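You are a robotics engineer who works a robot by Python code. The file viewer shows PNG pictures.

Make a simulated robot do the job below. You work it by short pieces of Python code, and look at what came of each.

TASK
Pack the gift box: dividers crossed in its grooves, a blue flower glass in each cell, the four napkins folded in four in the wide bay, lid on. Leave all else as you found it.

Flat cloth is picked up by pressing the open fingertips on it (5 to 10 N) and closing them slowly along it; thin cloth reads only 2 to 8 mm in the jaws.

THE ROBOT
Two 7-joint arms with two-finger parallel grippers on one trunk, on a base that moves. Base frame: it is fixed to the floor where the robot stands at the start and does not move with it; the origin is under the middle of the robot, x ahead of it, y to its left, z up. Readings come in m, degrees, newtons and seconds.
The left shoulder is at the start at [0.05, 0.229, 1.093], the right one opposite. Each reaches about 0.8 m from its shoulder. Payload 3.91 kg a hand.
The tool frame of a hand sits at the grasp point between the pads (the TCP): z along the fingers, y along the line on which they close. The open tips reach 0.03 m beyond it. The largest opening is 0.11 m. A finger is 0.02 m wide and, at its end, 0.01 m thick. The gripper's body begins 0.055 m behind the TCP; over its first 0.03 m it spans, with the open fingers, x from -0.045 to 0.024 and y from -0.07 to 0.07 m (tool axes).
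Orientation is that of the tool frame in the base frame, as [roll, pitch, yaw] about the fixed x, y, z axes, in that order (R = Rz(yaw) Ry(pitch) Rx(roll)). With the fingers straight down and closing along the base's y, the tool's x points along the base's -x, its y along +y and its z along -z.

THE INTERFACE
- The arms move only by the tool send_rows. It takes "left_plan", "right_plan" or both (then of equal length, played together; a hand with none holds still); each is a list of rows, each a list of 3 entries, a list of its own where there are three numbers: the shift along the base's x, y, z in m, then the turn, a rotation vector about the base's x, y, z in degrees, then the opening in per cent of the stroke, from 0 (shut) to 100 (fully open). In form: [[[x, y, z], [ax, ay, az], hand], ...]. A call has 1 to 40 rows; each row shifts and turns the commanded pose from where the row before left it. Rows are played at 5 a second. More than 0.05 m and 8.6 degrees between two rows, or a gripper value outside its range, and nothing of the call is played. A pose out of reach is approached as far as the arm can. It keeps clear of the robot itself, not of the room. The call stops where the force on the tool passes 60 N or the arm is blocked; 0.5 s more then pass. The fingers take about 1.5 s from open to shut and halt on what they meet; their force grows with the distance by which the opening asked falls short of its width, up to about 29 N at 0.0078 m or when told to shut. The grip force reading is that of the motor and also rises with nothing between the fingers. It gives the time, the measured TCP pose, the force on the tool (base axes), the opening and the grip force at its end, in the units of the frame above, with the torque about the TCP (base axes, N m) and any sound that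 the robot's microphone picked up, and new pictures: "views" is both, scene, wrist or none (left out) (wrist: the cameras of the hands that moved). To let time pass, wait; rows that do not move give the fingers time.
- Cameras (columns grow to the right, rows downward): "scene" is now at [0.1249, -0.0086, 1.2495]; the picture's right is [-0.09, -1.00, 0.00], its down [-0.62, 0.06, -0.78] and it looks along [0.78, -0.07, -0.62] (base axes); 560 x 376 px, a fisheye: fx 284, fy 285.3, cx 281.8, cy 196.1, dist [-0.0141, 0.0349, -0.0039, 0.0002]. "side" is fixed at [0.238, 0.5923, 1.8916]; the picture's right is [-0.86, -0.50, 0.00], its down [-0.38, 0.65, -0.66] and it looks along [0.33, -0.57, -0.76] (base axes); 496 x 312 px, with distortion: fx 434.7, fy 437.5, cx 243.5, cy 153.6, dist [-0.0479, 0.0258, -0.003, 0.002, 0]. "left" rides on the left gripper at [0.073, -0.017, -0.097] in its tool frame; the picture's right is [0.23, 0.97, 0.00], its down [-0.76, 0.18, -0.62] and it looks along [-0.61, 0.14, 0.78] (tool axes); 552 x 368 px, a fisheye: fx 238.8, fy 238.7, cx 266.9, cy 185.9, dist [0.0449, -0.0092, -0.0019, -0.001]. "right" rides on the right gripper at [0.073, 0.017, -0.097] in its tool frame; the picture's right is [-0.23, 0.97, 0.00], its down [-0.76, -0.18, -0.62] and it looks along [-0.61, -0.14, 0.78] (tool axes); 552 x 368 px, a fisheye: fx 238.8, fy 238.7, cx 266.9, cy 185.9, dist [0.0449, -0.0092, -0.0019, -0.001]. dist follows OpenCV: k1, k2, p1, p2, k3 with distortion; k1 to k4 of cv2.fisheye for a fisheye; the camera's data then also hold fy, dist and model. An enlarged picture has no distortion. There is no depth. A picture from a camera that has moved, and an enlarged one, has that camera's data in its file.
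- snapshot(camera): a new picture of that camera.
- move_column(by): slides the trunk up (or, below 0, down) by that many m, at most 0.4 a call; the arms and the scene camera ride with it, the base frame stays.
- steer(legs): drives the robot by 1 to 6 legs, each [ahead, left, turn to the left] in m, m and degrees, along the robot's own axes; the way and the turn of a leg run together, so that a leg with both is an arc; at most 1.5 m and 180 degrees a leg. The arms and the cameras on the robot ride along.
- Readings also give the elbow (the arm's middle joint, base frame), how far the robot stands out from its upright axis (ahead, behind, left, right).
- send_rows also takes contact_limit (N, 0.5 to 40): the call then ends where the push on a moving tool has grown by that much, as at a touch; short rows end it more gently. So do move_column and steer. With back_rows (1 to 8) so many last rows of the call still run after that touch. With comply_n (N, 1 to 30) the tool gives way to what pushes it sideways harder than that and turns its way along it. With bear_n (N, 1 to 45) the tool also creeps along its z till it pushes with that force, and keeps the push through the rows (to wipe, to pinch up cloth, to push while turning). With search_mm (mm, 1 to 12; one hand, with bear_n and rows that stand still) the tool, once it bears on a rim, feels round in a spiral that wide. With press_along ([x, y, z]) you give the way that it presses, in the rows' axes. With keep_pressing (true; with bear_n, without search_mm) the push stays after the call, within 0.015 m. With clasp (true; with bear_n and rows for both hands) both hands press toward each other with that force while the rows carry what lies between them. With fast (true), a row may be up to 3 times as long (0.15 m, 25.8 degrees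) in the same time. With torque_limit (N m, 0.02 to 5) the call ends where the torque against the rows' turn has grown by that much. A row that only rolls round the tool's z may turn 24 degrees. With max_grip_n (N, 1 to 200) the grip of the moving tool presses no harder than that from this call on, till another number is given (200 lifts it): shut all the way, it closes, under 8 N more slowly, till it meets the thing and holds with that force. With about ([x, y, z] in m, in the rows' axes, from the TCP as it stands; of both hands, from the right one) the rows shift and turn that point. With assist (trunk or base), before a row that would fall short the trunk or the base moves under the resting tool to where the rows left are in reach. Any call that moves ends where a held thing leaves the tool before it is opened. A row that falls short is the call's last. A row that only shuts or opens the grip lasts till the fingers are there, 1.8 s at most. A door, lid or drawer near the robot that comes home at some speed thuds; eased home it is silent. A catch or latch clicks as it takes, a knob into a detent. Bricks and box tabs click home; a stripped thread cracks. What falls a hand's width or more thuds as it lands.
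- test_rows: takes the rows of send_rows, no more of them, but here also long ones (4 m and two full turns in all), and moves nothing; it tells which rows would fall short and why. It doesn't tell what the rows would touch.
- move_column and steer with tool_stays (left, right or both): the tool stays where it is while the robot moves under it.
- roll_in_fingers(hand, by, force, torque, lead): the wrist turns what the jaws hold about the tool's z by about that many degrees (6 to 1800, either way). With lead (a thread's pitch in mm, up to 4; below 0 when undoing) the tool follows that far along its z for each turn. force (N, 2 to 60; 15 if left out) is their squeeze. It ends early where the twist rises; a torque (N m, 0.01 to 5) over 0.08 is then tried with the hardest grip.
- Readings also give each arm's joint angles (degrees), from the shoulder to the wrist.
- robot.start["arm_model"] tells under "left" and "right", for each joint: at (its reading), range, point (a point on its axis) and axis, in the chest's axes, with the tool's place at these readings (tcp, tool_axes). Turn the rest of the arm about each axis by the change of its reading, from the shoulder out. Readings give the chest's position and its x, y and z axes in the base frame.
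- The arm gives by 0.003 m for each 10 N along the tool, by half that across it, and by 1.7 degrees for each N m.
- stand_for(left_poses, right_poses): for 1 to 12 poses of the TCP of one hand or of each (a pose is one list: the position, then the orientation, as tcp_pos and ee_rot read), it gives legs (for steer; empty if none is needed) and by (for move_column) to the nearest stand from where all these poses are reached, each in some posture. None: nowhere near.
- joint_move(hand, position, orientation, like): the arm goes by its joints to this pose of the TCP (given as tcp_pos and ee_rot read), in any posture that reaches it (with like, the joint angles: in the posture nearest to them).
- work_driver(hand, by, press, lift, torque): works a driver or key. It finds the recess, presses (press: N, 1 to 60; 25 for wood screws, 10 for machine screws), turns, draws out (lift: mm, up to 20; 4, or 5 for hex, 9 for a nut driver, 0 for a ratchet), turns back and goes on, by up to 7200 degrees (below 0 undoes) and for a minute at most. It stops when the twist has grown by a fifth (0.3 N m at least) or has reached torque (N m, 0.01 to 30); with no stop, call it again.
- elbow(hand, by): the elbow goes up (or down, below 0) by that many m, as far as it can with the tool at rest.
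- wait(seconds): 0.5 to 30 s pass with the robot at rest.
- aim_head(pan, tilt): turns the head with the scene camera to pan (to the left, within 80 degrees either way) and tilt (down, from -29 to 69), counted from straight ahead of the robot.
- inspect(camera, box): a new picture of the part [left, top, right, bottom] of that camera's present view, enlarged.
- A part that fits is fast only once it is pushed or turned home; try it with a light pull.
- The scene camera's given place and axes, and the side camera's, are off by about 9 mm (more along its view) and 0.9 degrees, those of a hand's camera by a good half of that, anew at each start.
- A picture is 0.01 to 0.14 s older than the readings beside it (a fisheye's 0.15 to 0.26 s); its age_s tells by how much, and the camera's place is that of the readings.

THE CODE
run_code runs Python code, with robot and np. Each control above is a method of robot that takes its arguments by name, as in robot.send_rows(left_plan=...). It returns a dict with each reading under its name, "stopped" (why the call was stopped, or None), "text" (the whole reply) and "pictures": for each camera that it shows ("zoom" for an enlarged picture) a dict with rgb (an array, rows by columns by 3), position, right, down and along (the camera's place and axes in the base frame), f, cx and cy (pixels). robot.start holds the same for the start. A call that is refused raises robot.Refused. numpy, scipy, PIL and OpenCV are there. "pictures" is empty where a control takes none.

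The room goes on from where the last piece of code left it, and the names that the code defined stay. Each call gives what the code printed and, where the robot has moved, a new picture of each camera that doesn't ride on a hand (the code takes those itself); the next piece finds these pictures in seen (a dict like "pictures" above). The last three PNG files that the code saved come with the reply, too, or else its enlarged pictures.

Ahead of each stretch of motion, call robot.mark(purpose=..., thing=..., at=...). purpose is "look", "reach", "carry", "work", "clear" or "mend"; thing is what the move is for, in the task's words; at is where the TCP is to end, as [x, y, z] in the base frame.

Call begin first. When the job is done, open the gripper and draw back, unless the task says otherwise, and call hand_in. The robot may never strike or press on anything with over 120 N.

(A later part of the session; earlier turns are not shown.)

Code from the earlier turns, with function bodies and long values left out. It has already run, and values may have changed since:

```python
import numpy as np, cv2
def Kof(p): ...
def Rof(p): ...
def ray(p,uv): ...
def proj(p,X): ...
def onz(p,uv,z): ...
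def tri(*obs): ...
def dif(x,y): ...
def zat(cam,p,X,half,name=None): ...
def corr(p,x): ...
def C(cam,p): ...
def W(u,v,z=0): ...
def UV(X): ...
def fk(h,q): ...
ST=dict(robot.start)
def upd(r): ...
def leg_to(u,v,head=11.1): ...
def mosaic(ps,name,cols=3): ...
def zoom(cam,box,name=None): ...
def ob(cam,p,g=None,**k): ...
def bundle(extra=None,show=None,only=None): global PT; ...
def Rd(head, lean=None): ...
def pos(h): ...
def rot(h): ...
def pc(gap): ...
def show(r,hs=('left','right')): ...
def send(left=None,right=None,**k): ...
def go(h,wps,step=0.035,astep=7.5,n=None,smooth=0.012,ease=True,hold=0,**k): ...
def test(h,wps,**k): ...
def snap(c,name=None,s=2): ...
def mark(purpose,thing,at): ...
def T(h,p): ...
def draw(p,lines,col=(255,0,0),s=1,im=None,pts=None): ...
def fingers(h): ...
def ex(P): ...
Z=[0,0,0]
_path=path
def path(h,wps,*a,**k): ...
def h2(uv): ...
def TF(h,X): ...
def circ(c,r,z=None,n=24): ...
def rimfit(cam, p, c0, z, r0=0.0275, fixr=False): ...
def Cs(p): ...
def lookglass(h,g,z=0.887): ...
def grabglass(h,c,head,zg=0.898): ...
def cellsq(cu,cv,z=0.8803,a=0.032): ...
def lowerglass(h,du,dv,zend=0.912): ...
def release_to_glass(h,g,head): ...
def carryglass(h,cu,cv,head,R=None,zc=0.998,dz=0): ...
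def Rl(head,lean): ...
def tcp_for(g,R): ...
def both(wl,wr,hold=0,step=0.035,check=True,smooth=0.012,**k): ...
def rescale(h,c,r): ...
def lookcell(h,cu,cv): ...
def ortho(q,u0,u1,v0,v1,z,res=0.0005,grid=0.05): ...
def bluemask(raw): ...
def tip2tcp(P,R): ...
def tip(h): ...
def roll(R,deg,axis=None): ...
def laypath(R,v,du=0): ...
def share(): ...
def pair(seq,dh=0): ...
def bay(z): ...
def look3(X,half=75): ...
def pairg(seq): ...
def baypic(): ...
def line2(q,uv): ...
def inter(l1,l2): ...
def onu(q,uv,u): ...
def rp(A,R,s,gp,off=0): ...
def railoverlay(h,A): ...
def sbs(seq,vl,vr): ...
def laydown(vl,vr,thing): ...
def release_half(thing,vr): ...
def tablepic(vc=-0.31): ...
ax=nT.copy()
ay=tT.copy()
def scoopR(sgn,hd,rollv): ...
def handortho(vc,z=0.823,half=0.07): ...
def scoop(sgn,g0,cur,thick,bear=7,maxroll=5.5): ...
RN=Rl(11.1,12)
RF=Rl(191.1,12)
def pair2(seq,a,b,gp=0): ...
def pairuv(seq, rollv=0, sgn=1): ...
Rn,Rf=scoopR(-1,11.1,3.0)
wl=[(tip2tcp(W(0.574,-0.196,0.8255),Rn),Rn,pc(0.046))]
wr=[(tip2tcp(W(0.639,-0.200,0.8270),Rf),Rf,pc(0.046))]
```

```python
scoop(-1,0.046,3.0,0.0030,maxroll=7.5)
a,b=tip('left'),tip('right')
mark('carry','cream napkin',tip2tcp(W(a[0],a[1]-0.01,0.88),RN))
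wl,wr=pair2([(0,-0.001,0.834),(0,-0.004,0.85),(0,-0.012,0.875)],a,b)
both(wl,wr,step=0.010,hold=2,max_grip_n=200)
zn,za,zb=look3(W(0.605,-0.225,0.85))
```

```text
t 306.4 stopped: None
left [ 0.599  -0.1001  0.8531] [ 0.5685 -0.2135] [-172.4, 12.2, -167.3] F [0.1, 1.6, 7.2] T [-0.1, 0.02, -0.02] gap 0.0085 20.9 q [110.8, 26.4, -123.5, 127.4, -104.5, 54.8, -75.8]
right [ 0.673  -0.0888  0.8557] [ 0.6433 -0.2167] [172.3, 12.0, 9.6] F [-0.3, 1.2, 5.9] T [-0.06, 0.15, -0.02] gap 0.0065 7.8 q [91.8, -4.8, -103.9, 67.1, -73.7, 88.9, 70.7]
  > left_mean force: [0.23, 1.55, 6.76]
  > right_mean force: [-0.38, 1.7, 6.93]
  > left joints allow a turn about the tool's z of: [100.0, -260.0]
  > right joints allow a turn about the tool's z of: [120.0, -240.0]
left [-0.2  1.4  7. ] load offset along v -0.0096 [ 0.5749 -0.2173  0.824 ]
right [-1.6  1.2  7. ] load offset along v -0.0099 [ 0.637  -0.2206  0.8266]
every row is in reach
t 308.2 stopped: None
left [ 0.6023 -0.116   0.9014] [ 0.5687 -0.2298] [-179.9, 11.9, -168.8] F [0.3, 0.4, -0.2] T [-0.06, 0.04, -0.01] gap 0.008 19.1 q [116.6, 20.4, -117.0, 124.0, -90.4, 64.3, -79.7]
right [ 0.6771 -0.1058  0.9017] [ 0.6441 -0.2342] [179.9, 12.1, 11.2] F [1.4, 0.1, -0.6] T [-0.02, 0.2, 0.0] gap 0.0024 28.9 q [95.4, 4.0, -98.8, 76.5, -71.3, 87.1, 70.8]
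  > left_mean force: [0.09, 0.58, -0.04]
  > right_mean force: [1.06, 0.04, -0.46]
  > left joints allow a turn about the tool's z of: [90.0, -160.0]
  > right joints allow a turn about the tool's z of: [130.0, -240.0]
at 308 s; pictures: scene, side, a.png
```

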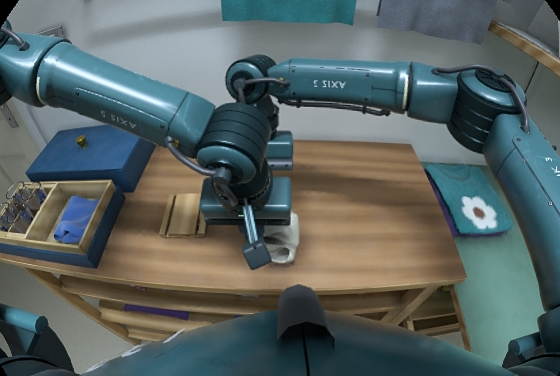

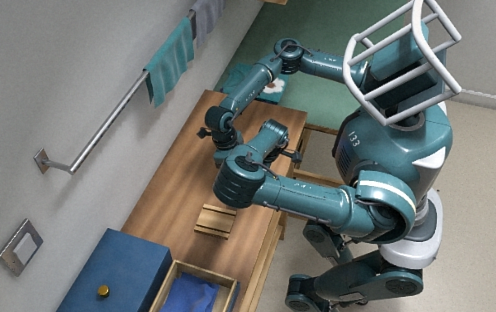

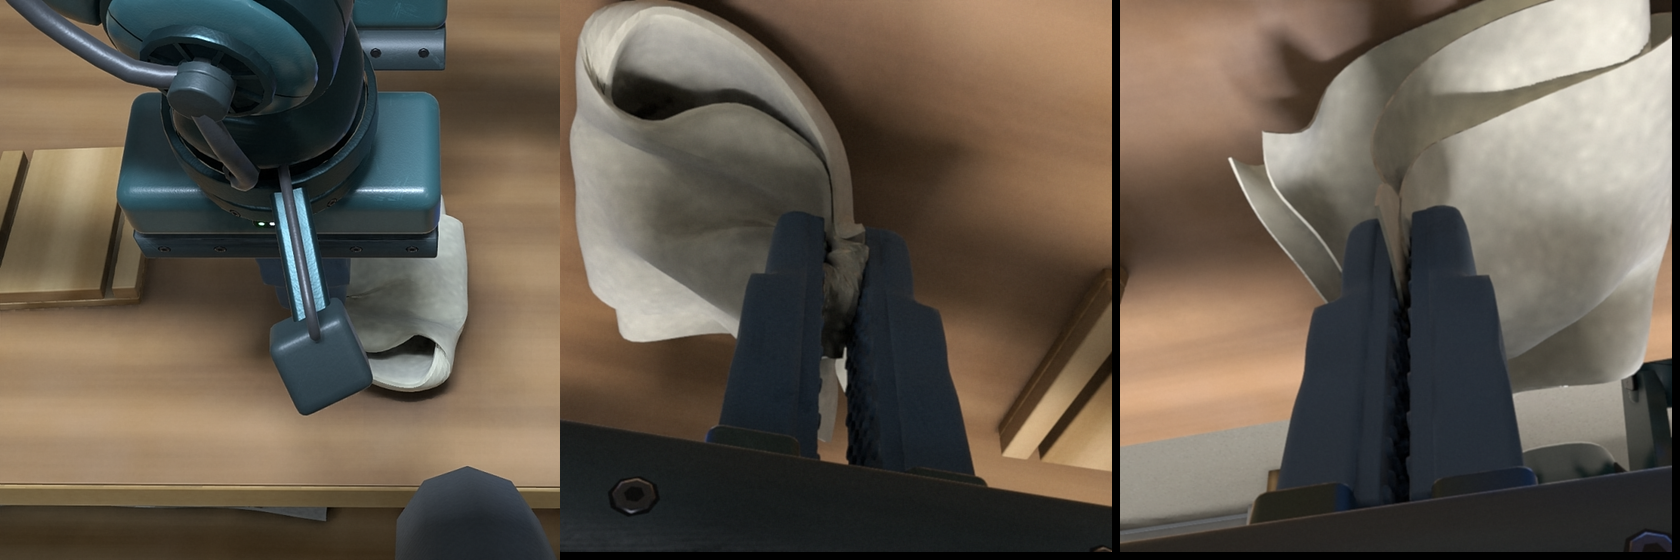

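```python
mark('mend','cream napkin',tip2tcp(W(b[0],b[1]+0.026,0.838),RF))
wl,wr=pair2([(0,-0.003,0.855),(0,0,0.838)],a,b)
wl+=[(wl[-1][0],RN,0)]
wr+=[(tip2tcp(W(b[0],b[1]+0.026-0.003,0.838),RF),RF,pc(0.060))]
n=10
ra=path('left',wl[:2],n=4); rb=path('right',wr[:2],n=4)
rb2=_path('right',[wr[2]],n=4,start=(wr[1][0],RF,0))
ra+=[[Z,Z,0]]*7; rb+=rb2+[[Z,Z,pc(0.06)]]*3
send(left=ra,right=rb)
qs=handortho(-0.22)
```

```text
t 310.5 stopped: None
left [ 0.6003 -0.1035  0.8665] [ 0.5691 -0.2171] [-179.8, 12.0, -168.8] F [0.2, 0.5, 0.3] T [-0.06, 0.03, -0.01] gap 0.008 18.8 q [113.7, 20.7, -121.9, 124.9, -96.9, 60.9, -77.4]
right [ 0.6696 -0.0694  0.8676] [ 0.6437 -0.197 ] [-179.8, 12.2, 11.0] F [1.1, 0.0, -0.4] T [0.0, 0.14, 0.01] gap 0.0604 0.2 q [91.5, -3.1, -100.3, 68.8, -73.1, 84.7, 70.2]
  > left_mean force: [0.1, 0.49, 0.36]
  > right_mean force: [1.37, 0.06, -0.49]
  > left joints allow a turn about the tool's z of: [90.0, -250.0]
  > right joints allow a turn about the tool's z of: [120.0, -240.0]
at 311 s; pictures: scene, side, a.png
```

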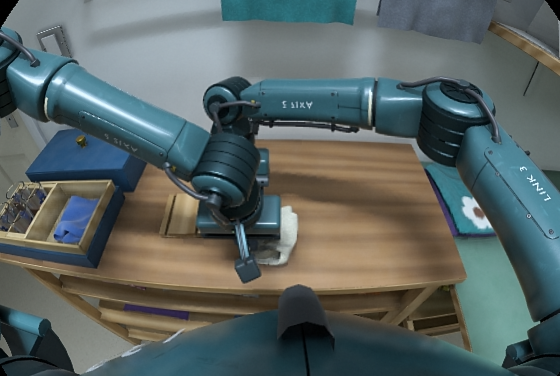

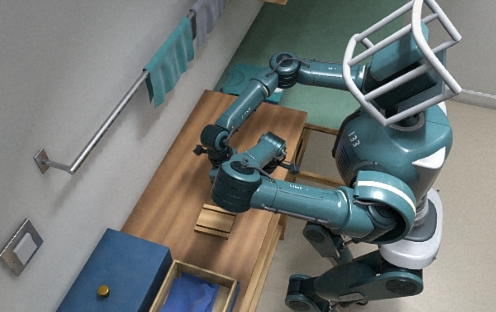

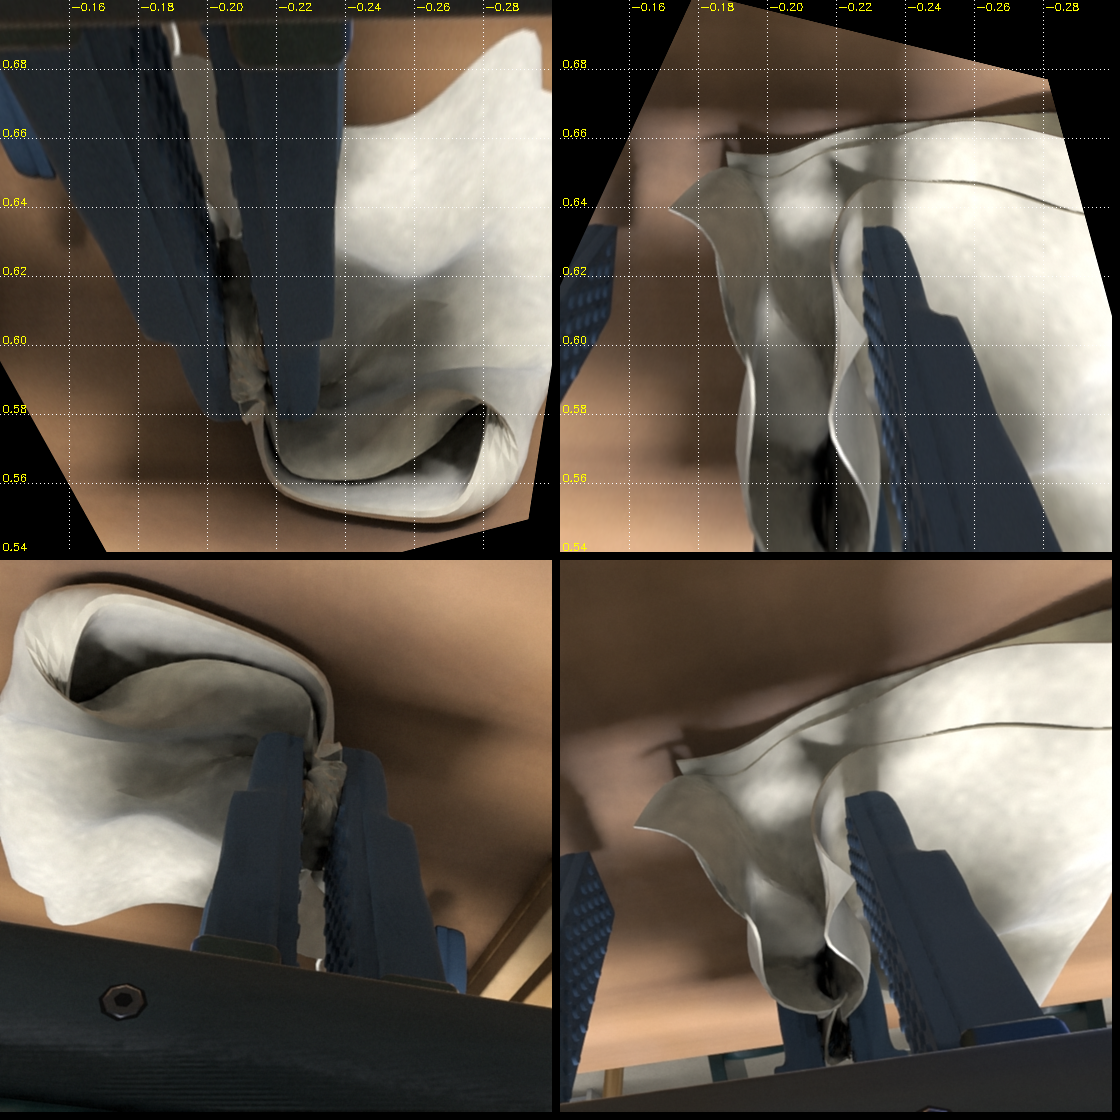

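```python
Rn,Rf=scoopR(-1,11.1,3.0)
mark('mend','cream napkin',tip2tcp(W(b[0]+0.002,-0.20,0.828),Rf))
wl=[(tip2tcp(W(a[0],a[1]-0.002,0.850),RN),RN,0)]
wr=[(tip2tcp(W(b[0]+0.002,-0.198,0.8275),Rf),Rf,pc(0.060))]
both(wl,wr,step=0.006,hold=3,smooth=0.001)
qs=handortho(-0.22)
```

```text
every row is in reach
t 311.8 stopped: None
left [ 0.6    -0.1058  0.8798] [ 0.5684 -0.2193] [179.9, 11.9, -169.1] F [0.1, 0.5, 0.0] T [-0.08, 0.02, -0.03] gap 0.0079 18.9 q [115.2, 20.9, -120.4, 124.9, -94.2, 62.1, -78.7]
right [ 0.6708 -0.0694  0.8564] [ 0.6449 -0.1972] [177.0, 11.7, 10.4] F [1.4, 0.0, -0.6] T [-0.01, 0.18, 0.01] gap 0.0604 0.0 q [91.0, -5.4, -102.1, 66.2, -73.9, 85.9, 70.3]
  > left_mean force: [0.17, 0.35, 0.1]
  > right_mean force: [1.46, 0.21, -0.65]
  > left joints allow a turn about the tool's z of: [90.0, -160.0]
  > right joints allow a turn about the tool's z of: [120.0, -240.0]
at 312 s; pictures: scene, side, a.png
```

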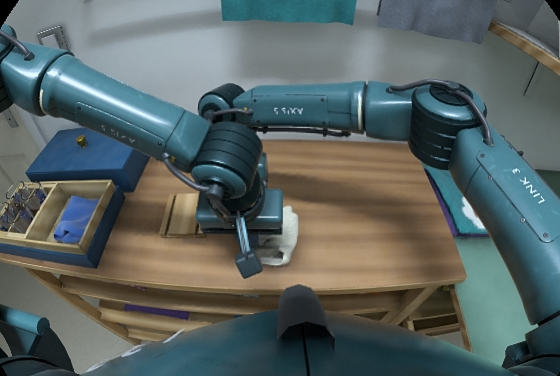

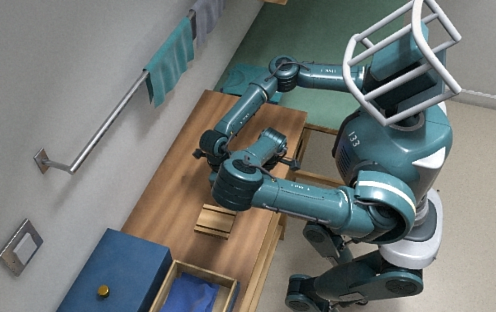

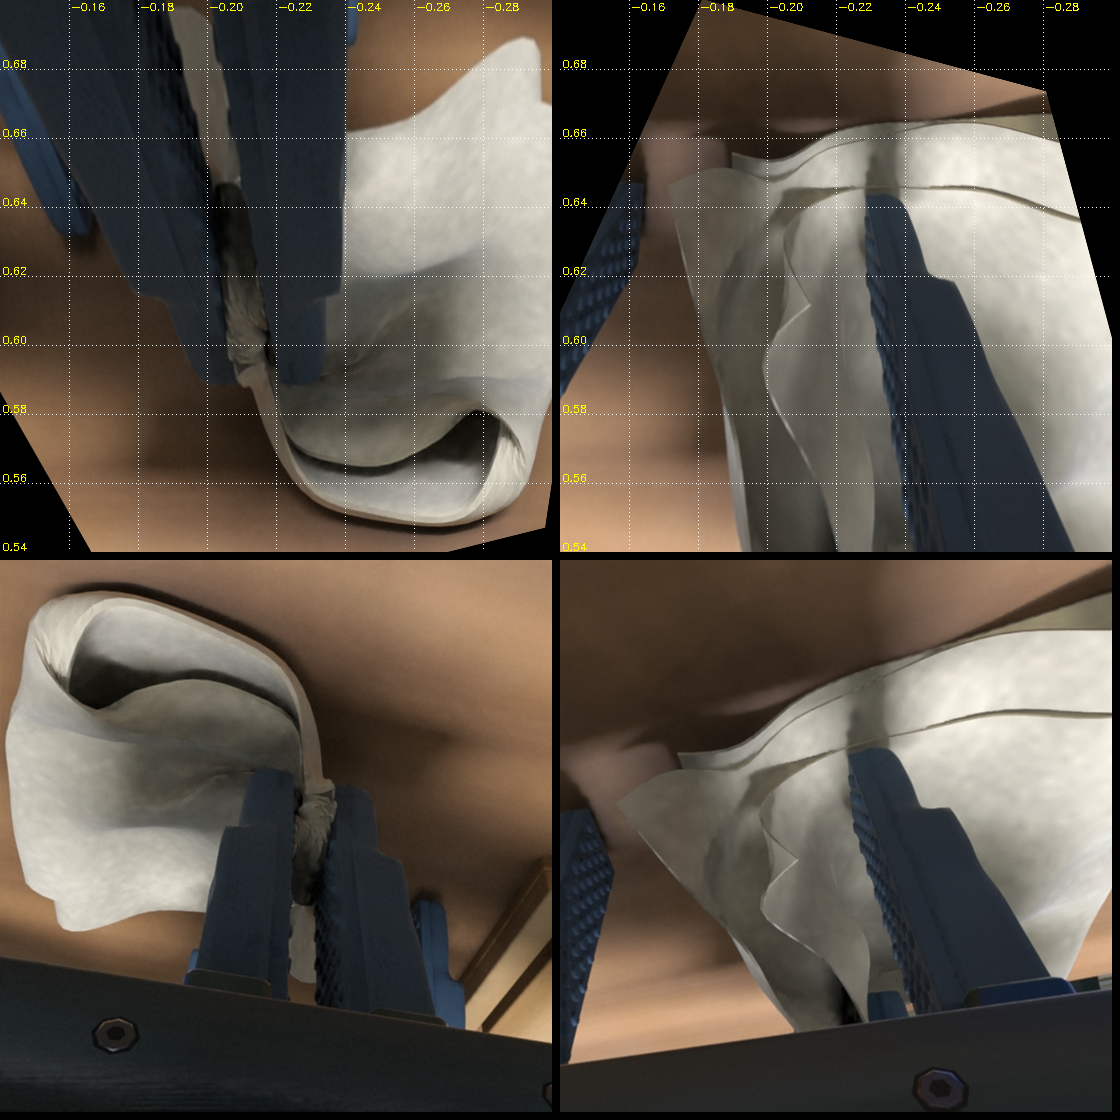

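```python
mark('mend','cream napkin',tip2tcp(W(b[0]+0.002,-0.226,0.825),Rf))
wps=[]
for gp,ro in [(0.052,3.6),(0.044,4.0),(0.036,4.5),(0.028,5.2),(0.020,6.0),(0.012,7.0),(0.004,8.0),(0,8.0)]:
    R_=scoopR(-1,11.1,ro)[1]; g_=max(gp,0.003)
    wps.append((tip2tcp(W(b[0]+0.002,-0.228+g_/2,0.8238+(g_/2+0.005)*np.radians(ro)),R_),R_,pc(gp)))
rows=[];p0,r0=pos('right'),rot('right')
for p,R_,g in wps:
    rows.append([[float(x) for x in p-p0],[float(x) for x in np.degrees((R_*r0.inv()).as_rotvec())],g]); p0,r0=p,R_
rows+=[[Z,Z,0]]*4
send(right=rows,max_grip_n=200)
a,b=tip('left'),tip('right'); print(a,b)
mark('carry','cream napkin',tip2tcp(W(a[0],-0.235,0.88),RN))
both([(tip2tcp(W(a[0],a[1]-0.003,0.855),RN),RN,0),(tip2tcp(W(a[0],a[1]-0.014,0.882),RN),RN,0)],[(tip2tcp(W(b[0],b[1],0.850),RF),RF,0),(tip2tcp(W(b[0],b[1]-0.008,0.882),RF),RF,0)],step=0.010,hold=2)
zn,za,zb=look3(W(0.605,-0.235,0.86))
```

```text
t 314.8 stopped: None
right [ 0.6766 -0.093   0.8571] [ 0.646  -0.2215] [171.7, 11.7, 9.3] F [0.7, 0.6, 4.9] T [-0.04, 0.11, 0.01] gap 0.0036 28.8 q [92.1, -4.2, -103.9, 67.5, -74.0, 89.4, 70.9]
  > left_mean force: [0.19, 0.42, -0.07]
  > right_mean force: [0.66, 0.71, 4.97]
  > right joints allow a turn about the tool's z of: [120.0, -240.0]
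[ 0.5744 -0.2194  0.8503] [ 0.6399 -0.2257  0.828 ]
every row is in reach
t 316.7 stopped: None
left [ 0.6024 -0.1195  0.9117] [ 0.5681 -0.2332] [179.8, 12.0, -169.1] F [0.1, 0.4, 0.2] T [-0.05, 0.02, -0.02] gap 0.0079 18.6 q [118.0, 20.0, -115.9, 123.6, -88.1, 65.1, -80.7]
right [ 0.6784 -0.1055  0.9083] [ 0.6454 -0.2341] [-179.9, 12.0, 11.1] F [1.4, 0.0, -1.1] T [-0.03, 0.16, 0.0] gap 0.0031 29.2 q [95.9, 4.1, -98.2, 76.3, -71.0, 87.7, 70.8]
  > left_mean force: [0.1, 0.45, 0.25]
  > right_mean force: [1.38, 0.03, -0.99]
  > left joints allow a turn about the tool's z of: [90.0, -160.0]
  > right joints allow a turn about the tool's z of: [130.0, -240.0]
at 317 s; pictures: scene, side, a.png
```

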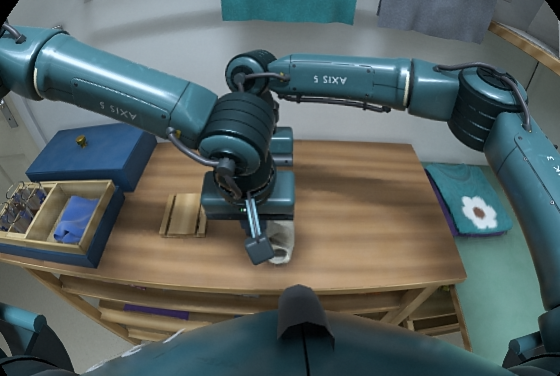

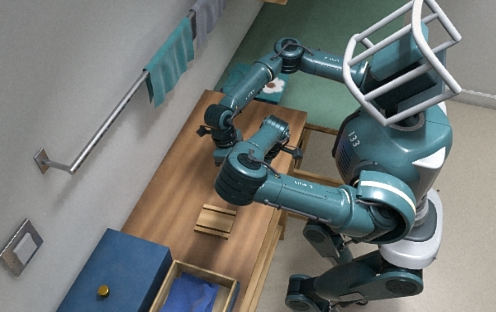

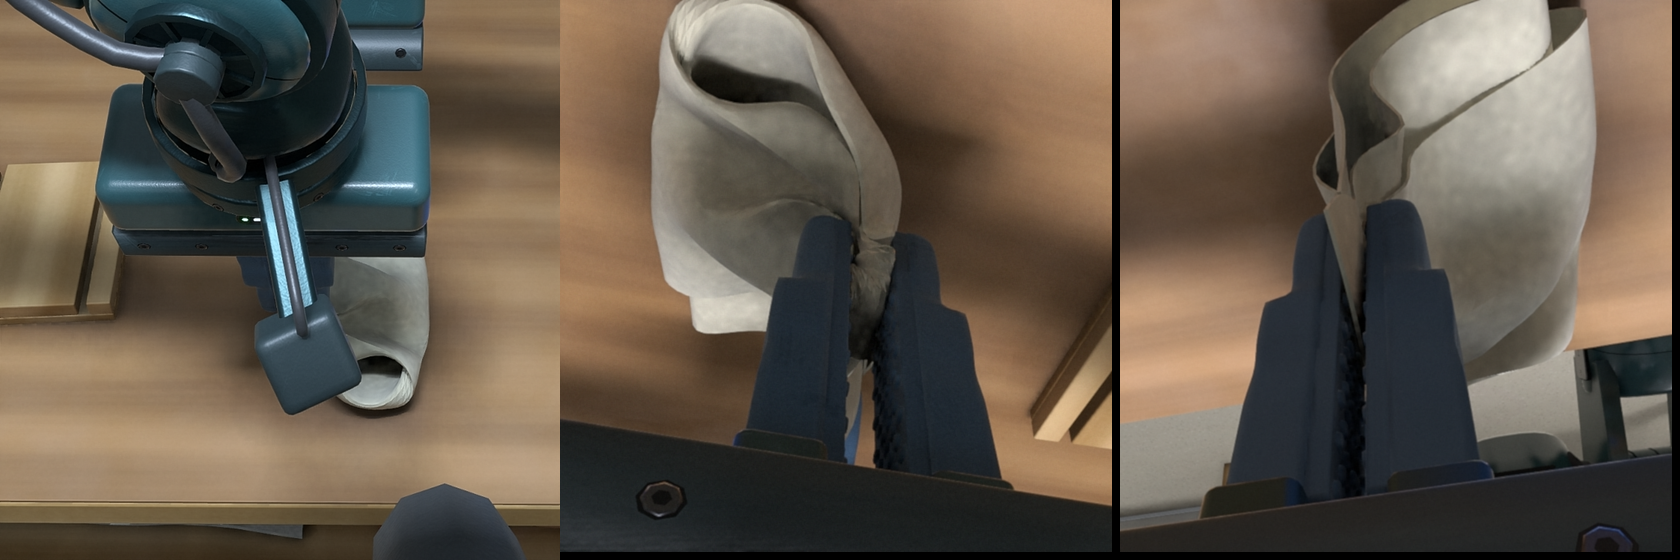

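```python
UNc,UFc=0.5745,0.640
mark('carry','cream napkin',tip2tcp(W(UNc,0.125,1.0),RN))
def pr2(seq,dv=0.0):
    return [(tip2tcp(W(UNc,v,z),RN),RN,pc(g)) for v,z,g in seq],[(tip2tcp(W(UFc,v+dv,z+0.001),RF),RF,pc(g)) for v,z,g in seq]
wl,wr=pr2([(-0.262,0.92,0),(-0.285,0.96,0),(-0.295,1.0,0)])
both(wl,wr,step=0.03)
r=upd(robot.steer(legs=[leg_to(0.212,0.14)])); show(r)
print(ST['robot x, y, heading'],UV(np.array(ST['robot x, y, heading'][:2]+[0])),tip('left'),tip('right'))
zn,za,zb=look3(W(0.605,0.13,0.92))
```

```text
every row is in reach
t 318.4 stopped: None
left [ 0.6144 -0.1803  1.0297] [ 0.5682 -0.2952] [180.0, 12.0, -168.7] F [0.2, 0.6, 0.2] T [-0.07, 0.03, -0.01] gap 0.0079 18.9 q [126.4, 12.9, -101.5, 110.4, -69.3, 76.9, -87.3]
right [ 0.6909 -0.1652  1.0304] [ 0.6462 -0.2951] [-179.9, 12.0, 11.1] F [1.2, 0.2, -1.2] T [-0.06, 0.16, 0.02] gap 0.0031 29.3 q [106.8, 14.0, -91.3, 81.2, -63.0, 99.5, 69.4]
  > left joints allow a turn about the tool's z of: [90.0, -260.0]
  > right joints allow a turn about the tool's z of: [130.0, -240.0]
t 322.4 stopped: None
left [0.5305 0.2282 1.029 ] [0.5645 0.1218] [180.0, 12.0, -168.6] F [0.2, 0.7, 0.2] T [-0.09, 0.03, -0.01] gap 0.0079 18.4 q [126.3, 12.9, -101.6, 110.5, -69.4, 76.8, -87.3]
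right [0.6067 0.2433 1.03  ] [0.6422 0.1219] [-180.0, 12.0, 11.3] F [1.1, 0.3, -1.3] T [-0.05, 0.14, 0.02] gap 0.0031 29.2 q [106.7, 14.0, -91.3, 81.1, -63.0, 99.5, 69.4]
[0.181, 0.1696, 11.5] [0.2103 0.1316 0.    ] [0.5707 0.1218 0.9997] [0.636  0.1219 1.0007]
at 322 s; pictures: scene, side, a.png
```

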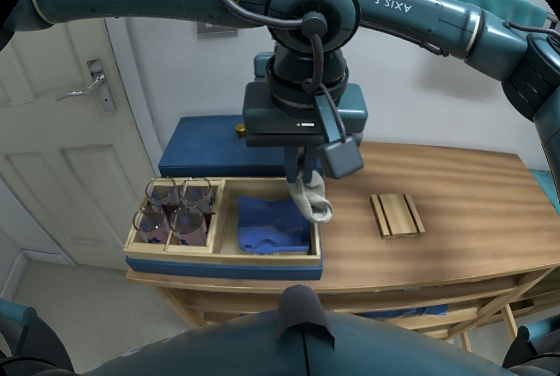

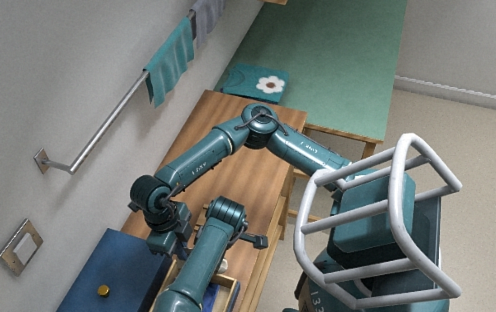

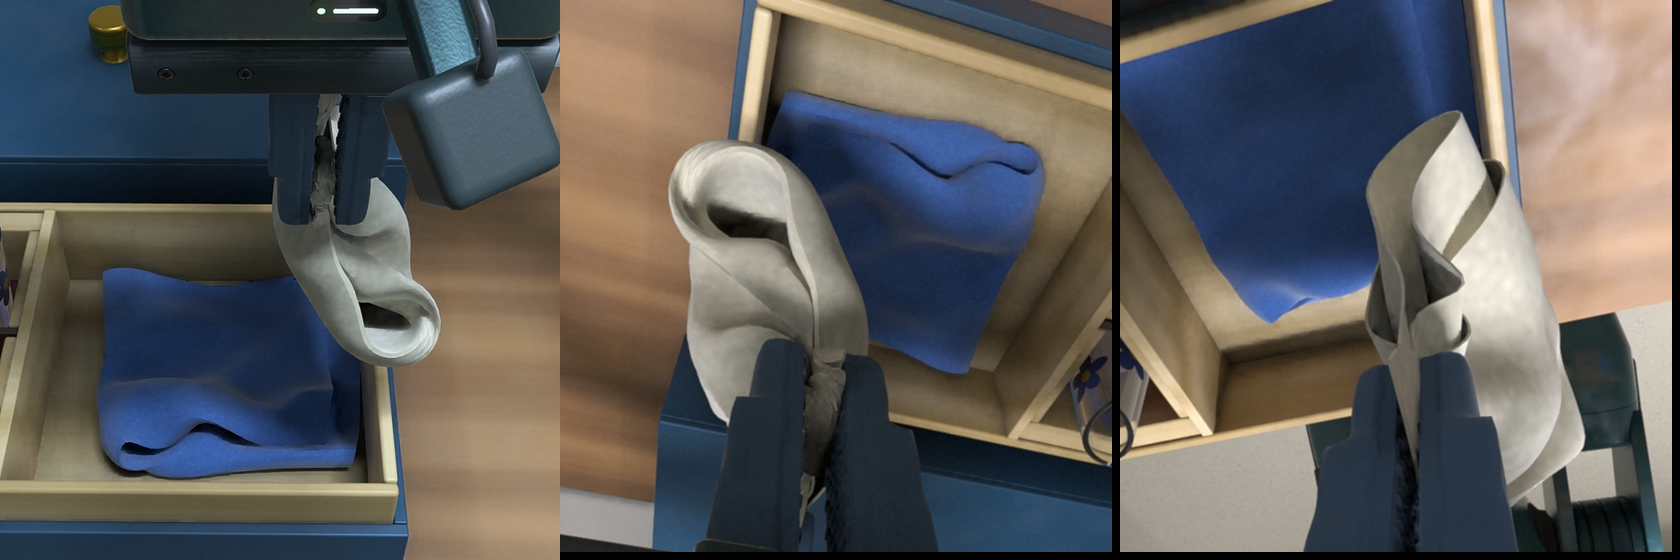

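```python
UNc,UFc=0.577,0.642
mark('carry','cream napkin',tip2tcp(W(UNc,0.185,0.843),RN))
wl,wr=pr2([(0.150,0.975,0),(0.166,0.93,0),(0.177,0.888,0),(0.184,0.86,0),(0.186,0.843,0)])
both(wl,wr,step=0.02,hold=2)
zn,za,zb=look3(W(0.605,0.16,0.85))
```

```text
every row is in reach
t 325.2 stopped: None
left [0.5243 0.291  0.8731] [0.5705 0.1846] [-179.9, 12.1, -168.6] F [0.6, 0.6, 3.3] T [-0.08, 0.02, -0.02] gap 0.0083 19.3 q [113.0, 18.9, -119.7, 122.4, -95.3, 62.3, -78.0]
right [0.6005 0.3061 0.8749] [0.6482 0.1848] [-180.0, 12.0, 11.3] F [1.2, -0.3, 2.5] T [-0.1, 0.2, 0.03] gap 0.0031 28.6 q [92.3, 2.6, -99.9, 73.3, -73.7, 85.5, 69.0]
  > left_mean force: [0.77, 0.59, 2.83]
  > right_mean force: [1.14, -0.07, 1.87]
  > left joints allow a turn about the tool's z of: [90.0, -250.0]
  > right joints allow a turn about the tool's z of: [130.0, -240.0]
at 325 s; pictures: scene, side, a.png
```

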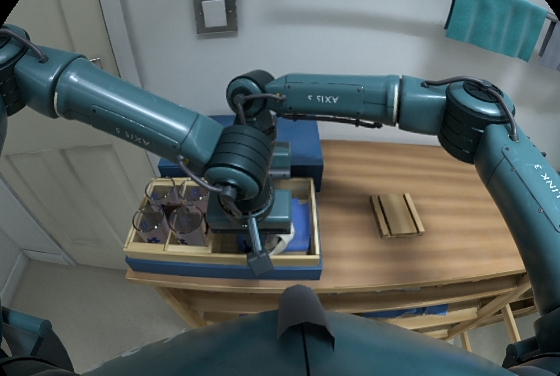

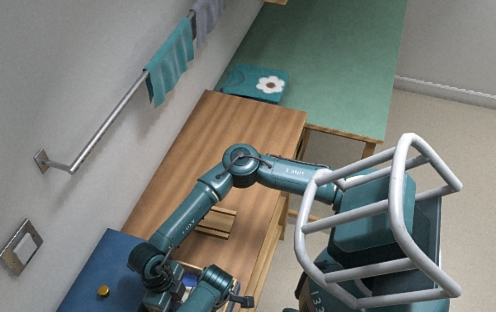

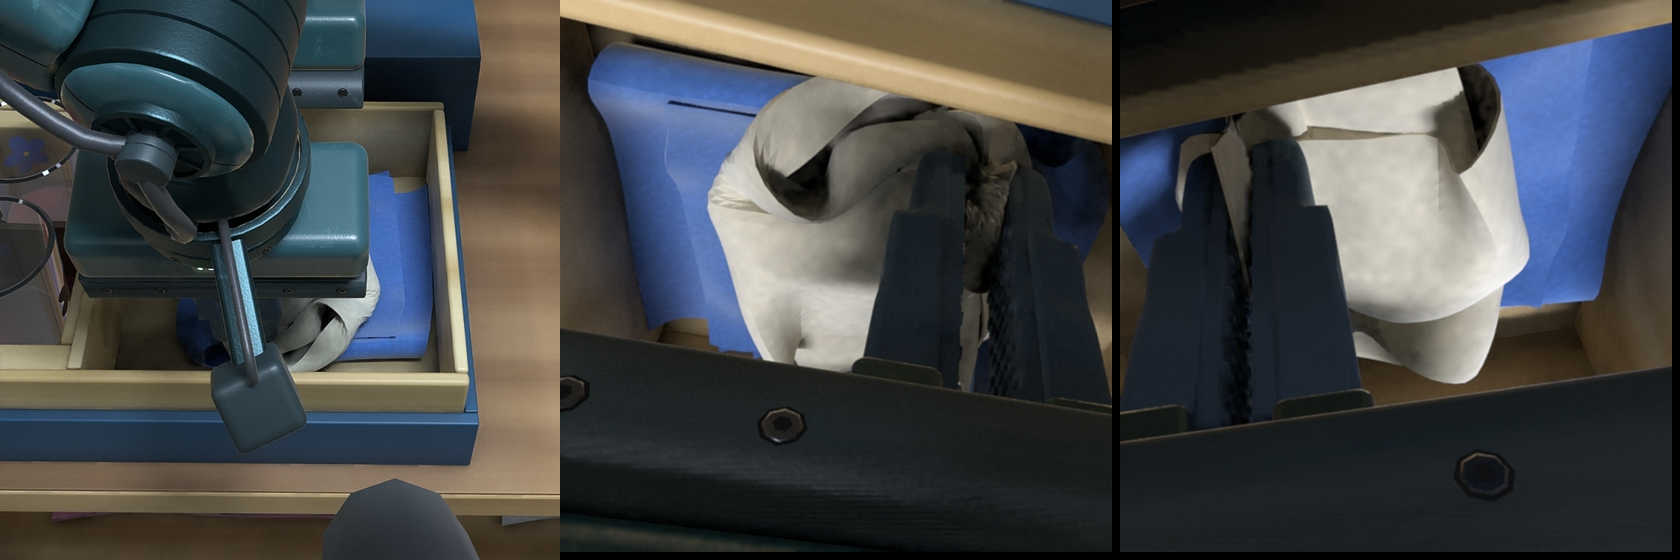

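```python
mark('clear','cream napkin',tip2tcp(W(UNc,0.203,0.846),RN))
wl,wr=pr2([(0.186+0.016,0.845,0.036)])
both(wl,wr,step=0.005,hold=3,check=False)
zn,za,zb=look3(W(0.605,0.19,0.85))
```

```text
t 326.9 stopped: None
left [0.5214 0.3082 0.8736] [0.571  0.2021] [179.7, 12.1, -169.1] F [0.3, 0.4, 0.5] T [-0.08, 0.06, -0.01] gap 0.0356 0.2 q [113.7, 22.0, -120.8, 124.2, -95.9, 62.4, -79.8]
right [0.5975 0.3234 0.8743] [0.6486 0.2023] [179.9, 12.0, 10.9] F [1.4, 0.1, -0.8] T [-0.02, 0.17, 0.01] gap 0.0365 0.2 q [91.9, -0.6, -99.7, 69.9, -73.5, 85.8, 69.3]
  > left_mean force: [0.34, 0.32, 0.51]
  > right_mean force: [1.25, 0.18, -0.82]
  > left joints allow a turn about the tool's z of: [90.0, -250.0]
  > right joints allow a turn about the tool's z of: [120.0, -240.0]
at 327 s; pictures: scene, side, a.png
```

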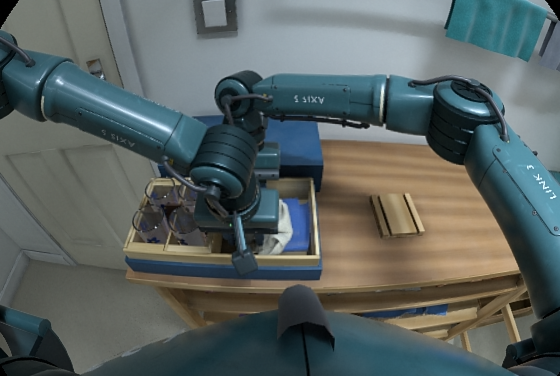

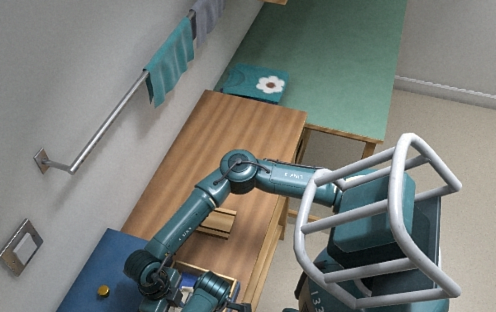

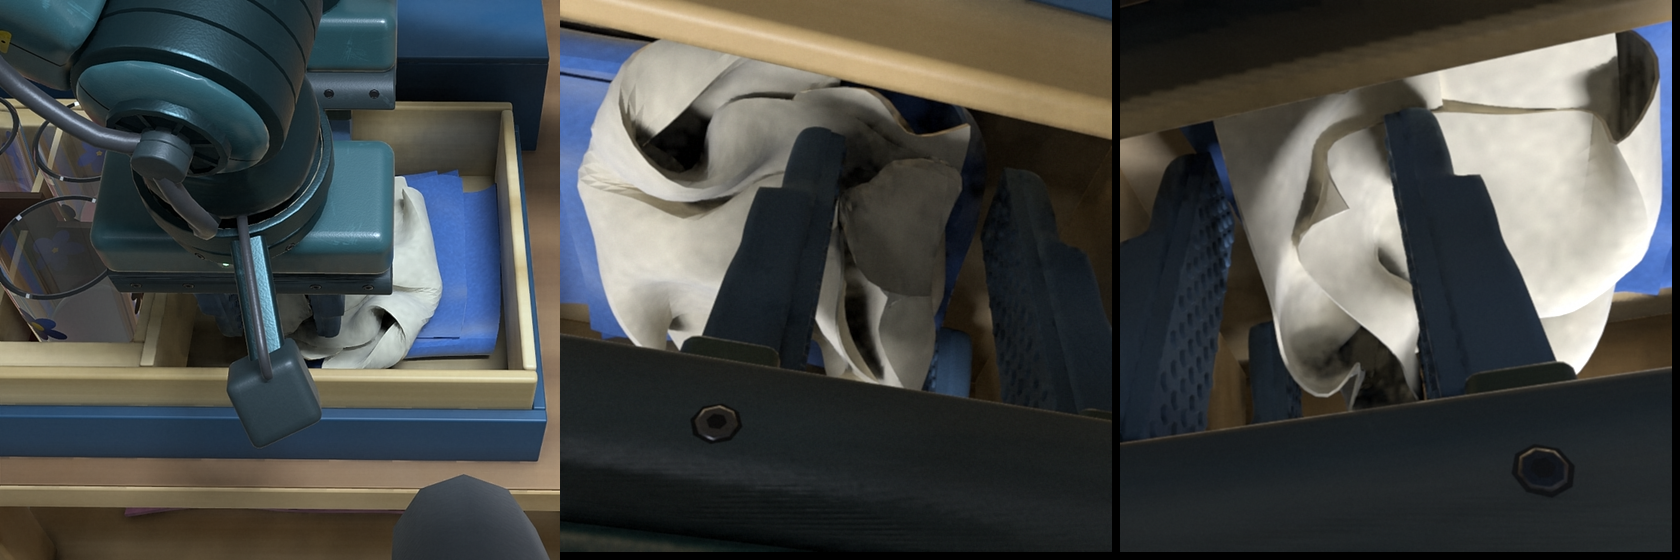

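```python
mark('clear','cream napkin',tip2tcp(W(UNc,0.19,0.97),RN))
wl,wr=pr2([(0.211,0.848,0.030),(0.214,0.87,0.028),(0.21,0.92,0.028),(0.19,0.975,0.028)])
both(wl,wr,step=0.02,hold=2,smooth=0.004)
zn,za,zb=look3(W(0.605,0.17,0.85),half=60)
```

```text
every row is in reach
t 329.2 stopped: None
left [0.5229 0.2967 1.0045] [0.5702 0.1905] [-179.8, 12.0, -168.9] F [0.4, 0.5, 0.0] T [-0.08, 0.06, -0.02] gap 0.0286 0.0 q [126.5, 25.5, -107.4, 120.6, -73.6, 73.6, -91.1]
right [0.5995 0.311  1.0054] [0.6482 0.1898] [-179.7, 12.1, 11.0] F [1.3, 0.2, -0.9] T [-0.04, 0.17, 0.02] gap 0.0285 0.1 q [103.5, 1.8, -91.5, 70.0, -65.5, 97.6, 70.1]
  > left_mean force: [0.44, 0.55, 0.37]
  > right_mean force: [1.18, 0.19, -0.95]
  > left joints allow a turn about the tool's z of: [80.0, -300.0]
  > right joints allow a turn about the tool's z of: [130.0, -240.0]
at 329 s; pictures: scene, side, a.png
```

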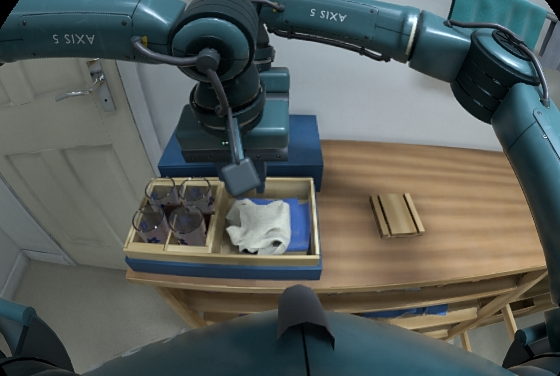

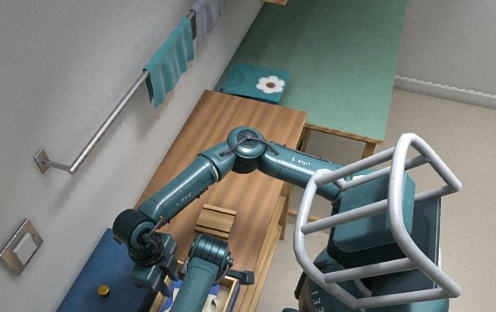

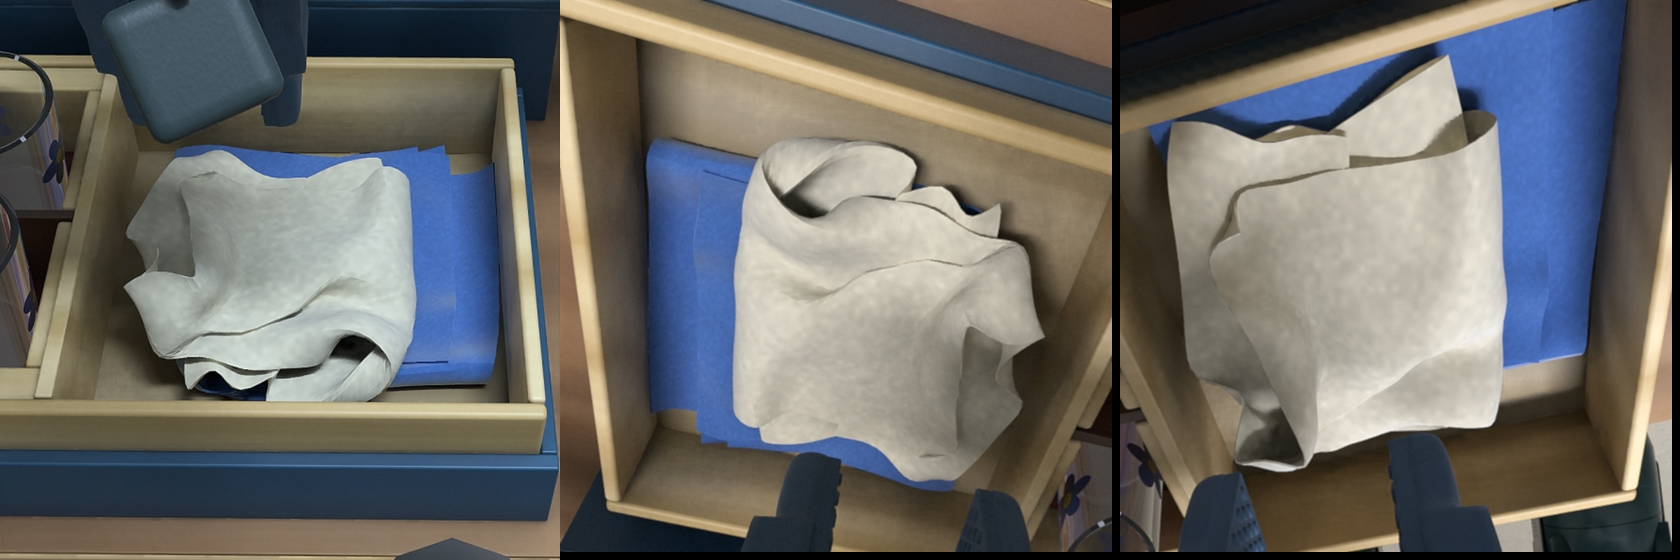

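```python
def stroke(sgn,g0,g1,r0,r1,n):
    # holder finger static; sgn=+1: +v finger strokes to +v, sgn=-1: -v finger strokes to -v; rolls r (deg, + = +v finger higher)
    rows=[]; gs=np.linspace(g0,g1,n+1); rs=np.linspace(r0,r1,n+1)
    for i in range(n):
        dth=rs[i+1]-rs[i]; sh=ay*(sgn*(gs[i+1]-gs[i])/2-0.03*np.radians(dth))
        rows.append([[float(x) for x in sh],[float(x) for x in dth*ax],pc(gs[i+1])])
    return rows
UNc,UFc=0.568,0.634
Rn,Rf=scoopR(-1,11.1,3.0)
mark('work','cream napkin',tip2tcp(W(UNc,0.15,0.84),Rn))
wl=[(tip2tcp(W(UNc,0.180,0.90),Rn),Rn,pc(0.005)),(tip2tcp(W(UNc,0.178,0.846),Rn),Rn,pc(0.005))]
wr=[(tip2tcp(W(UFc,0.180,0.90),Rf),Rf,pc(0.005)),(tip2tcp(W(UFc,0.178,0.846),Rf),Rf,pc(0.005))]
both(wl,wr,step=0.025,hold=0)
rows=[[Z,Z,pc(0.005)]]*3+stroke(-1,0.005,0.062,-3,-3,8)+[[Z,Z,pc(0.062)]]
send(left=rows,right=rows,bear_n=5)
print(tip('left'),tip('right'))
zn,za,zb=look3(W(0.605,0.15,0.85))
```

```text
every row is in reach
t 331.1 stopped: None
left [0.5171 0.284  0.8751] [0.5621 0.1791] [-177.0, 11.9, -168.4] F [0.4, 0.4, 0.6] T [-0.08, 0.08, -0.01] gap 0.0042 0.0 q [113.8, 19.5, -119.9, 124.4, -96.0, 59.5, -76.3]
right [0.5938 0.2996 0.8748] [0.6404 0.1797] [176.8, 12.0, 10.5] F [1.3, 0.2, -0.7] T [-0.04, 0.17, 0.02] gap 0.0048 0.0 q [92.7, 2.3, -100.4, 74.6, -74.2, 87.6, 71.3]
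  > left joints allow a turn about the tool's z of: [90.0, -250.0]
  > right joints allow a turn about the tool's z of: [120.0, -240.0]
t 334.3 stopped: None
left [0.5245 0.2558 0.8668] [0.5639 0.15  ] [-177.0, 11.8, -168.3] F [0.0, 0.1, 1.9] T [-0.01, 0.07, -0.01] gap 0.0626 0.1 q [111.4, 14.0, -118.4, 120.1, -95.9, 60.0, -74.4]
right [0.5973 0.2713 0.8668] [0.6384 0.1512] [177.1, 12.0, 10.5] F [0.7, 1.1, 3.7] T [0.12, 0.16, 0.02] gap 0.0618 0.2 q [92.3, 7.6, -101.1, 80.1, -75.1, 86.2, 71.3]
  > left joints allow a turn about the tool's z of: [90.0, -150.0]
  > right joints allow a turn about the tool's z of: [120.0, -240.0]
[0.5701 0.1485 0.8375] [0.6321 0.1498 0.8375]
at 334 s; pictures: scene, side, a.png
```

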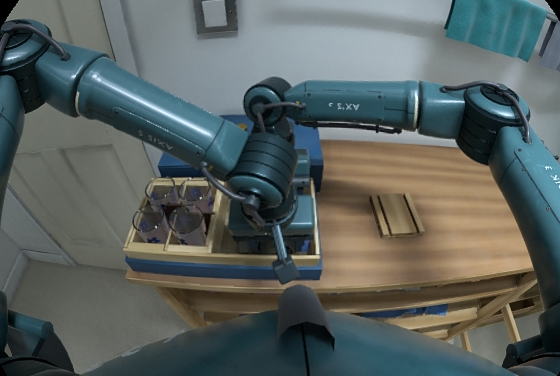

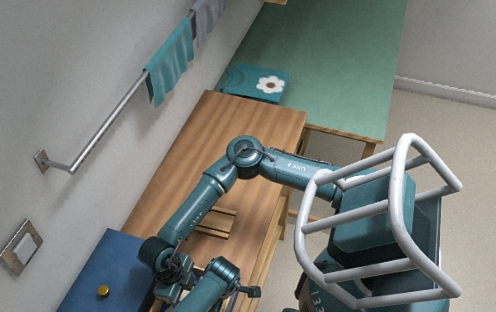

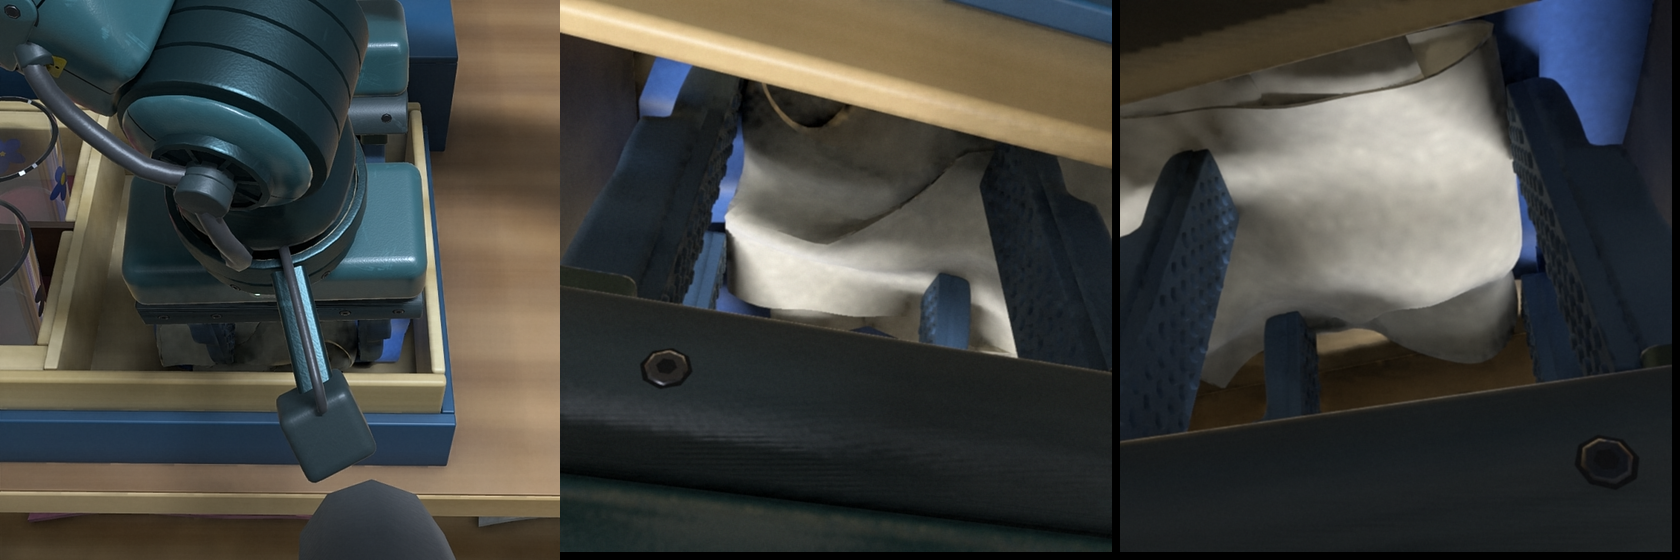

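```python
mark('clear','cream napkin',tip2tcp(W(UNc,0.18,0.97),RN))
wl,wr=pr2([(0.150,0.865,0.062),(0.155,0.91,0.05),(0.18,0.975,0.03)])
both(wl,wr,step=0.025,hold=2,smooth=0.004)
zn,za,zb=look3(W(0.605,0.17,0.85),half=60)
```

```text
every row is in reach
t 336.1 stopped: None
left [0.5161 0.2853 1.0043] [0.5614 0.1806] [-179.9, 12.0, -169.0] F [0.3, 0.3, 0.2] T [-0.07, 0.07, -0.01] gap 0.0304 0.0 q [125.6, 23.9, -105.6, 121.1, -74.0, 74.4, -88.4]
right [0.5928 0.299  1.0029] [0.6393 0.1793] [179.8, 11.9, 11.0] F [1.5, 0.2, -1.0] T [-0.03, 0.2, 0.01] gap 0.0302 0.0 q [103.6, 4.2, -91.6, 74.5, -65.6, 97.1, 71.9]
  > left_mean force: [0.06, 0.48, 0.67]
  > right_mean force: [1.4, 0.29, -0.86]
  > left joints allow a turn about the tool's z of: [80.0, -310.0]
  > right joints allow a turn about the tool's z of: [130.0, -240.0]
at 336 s; pictures: scene, side, a.png
```

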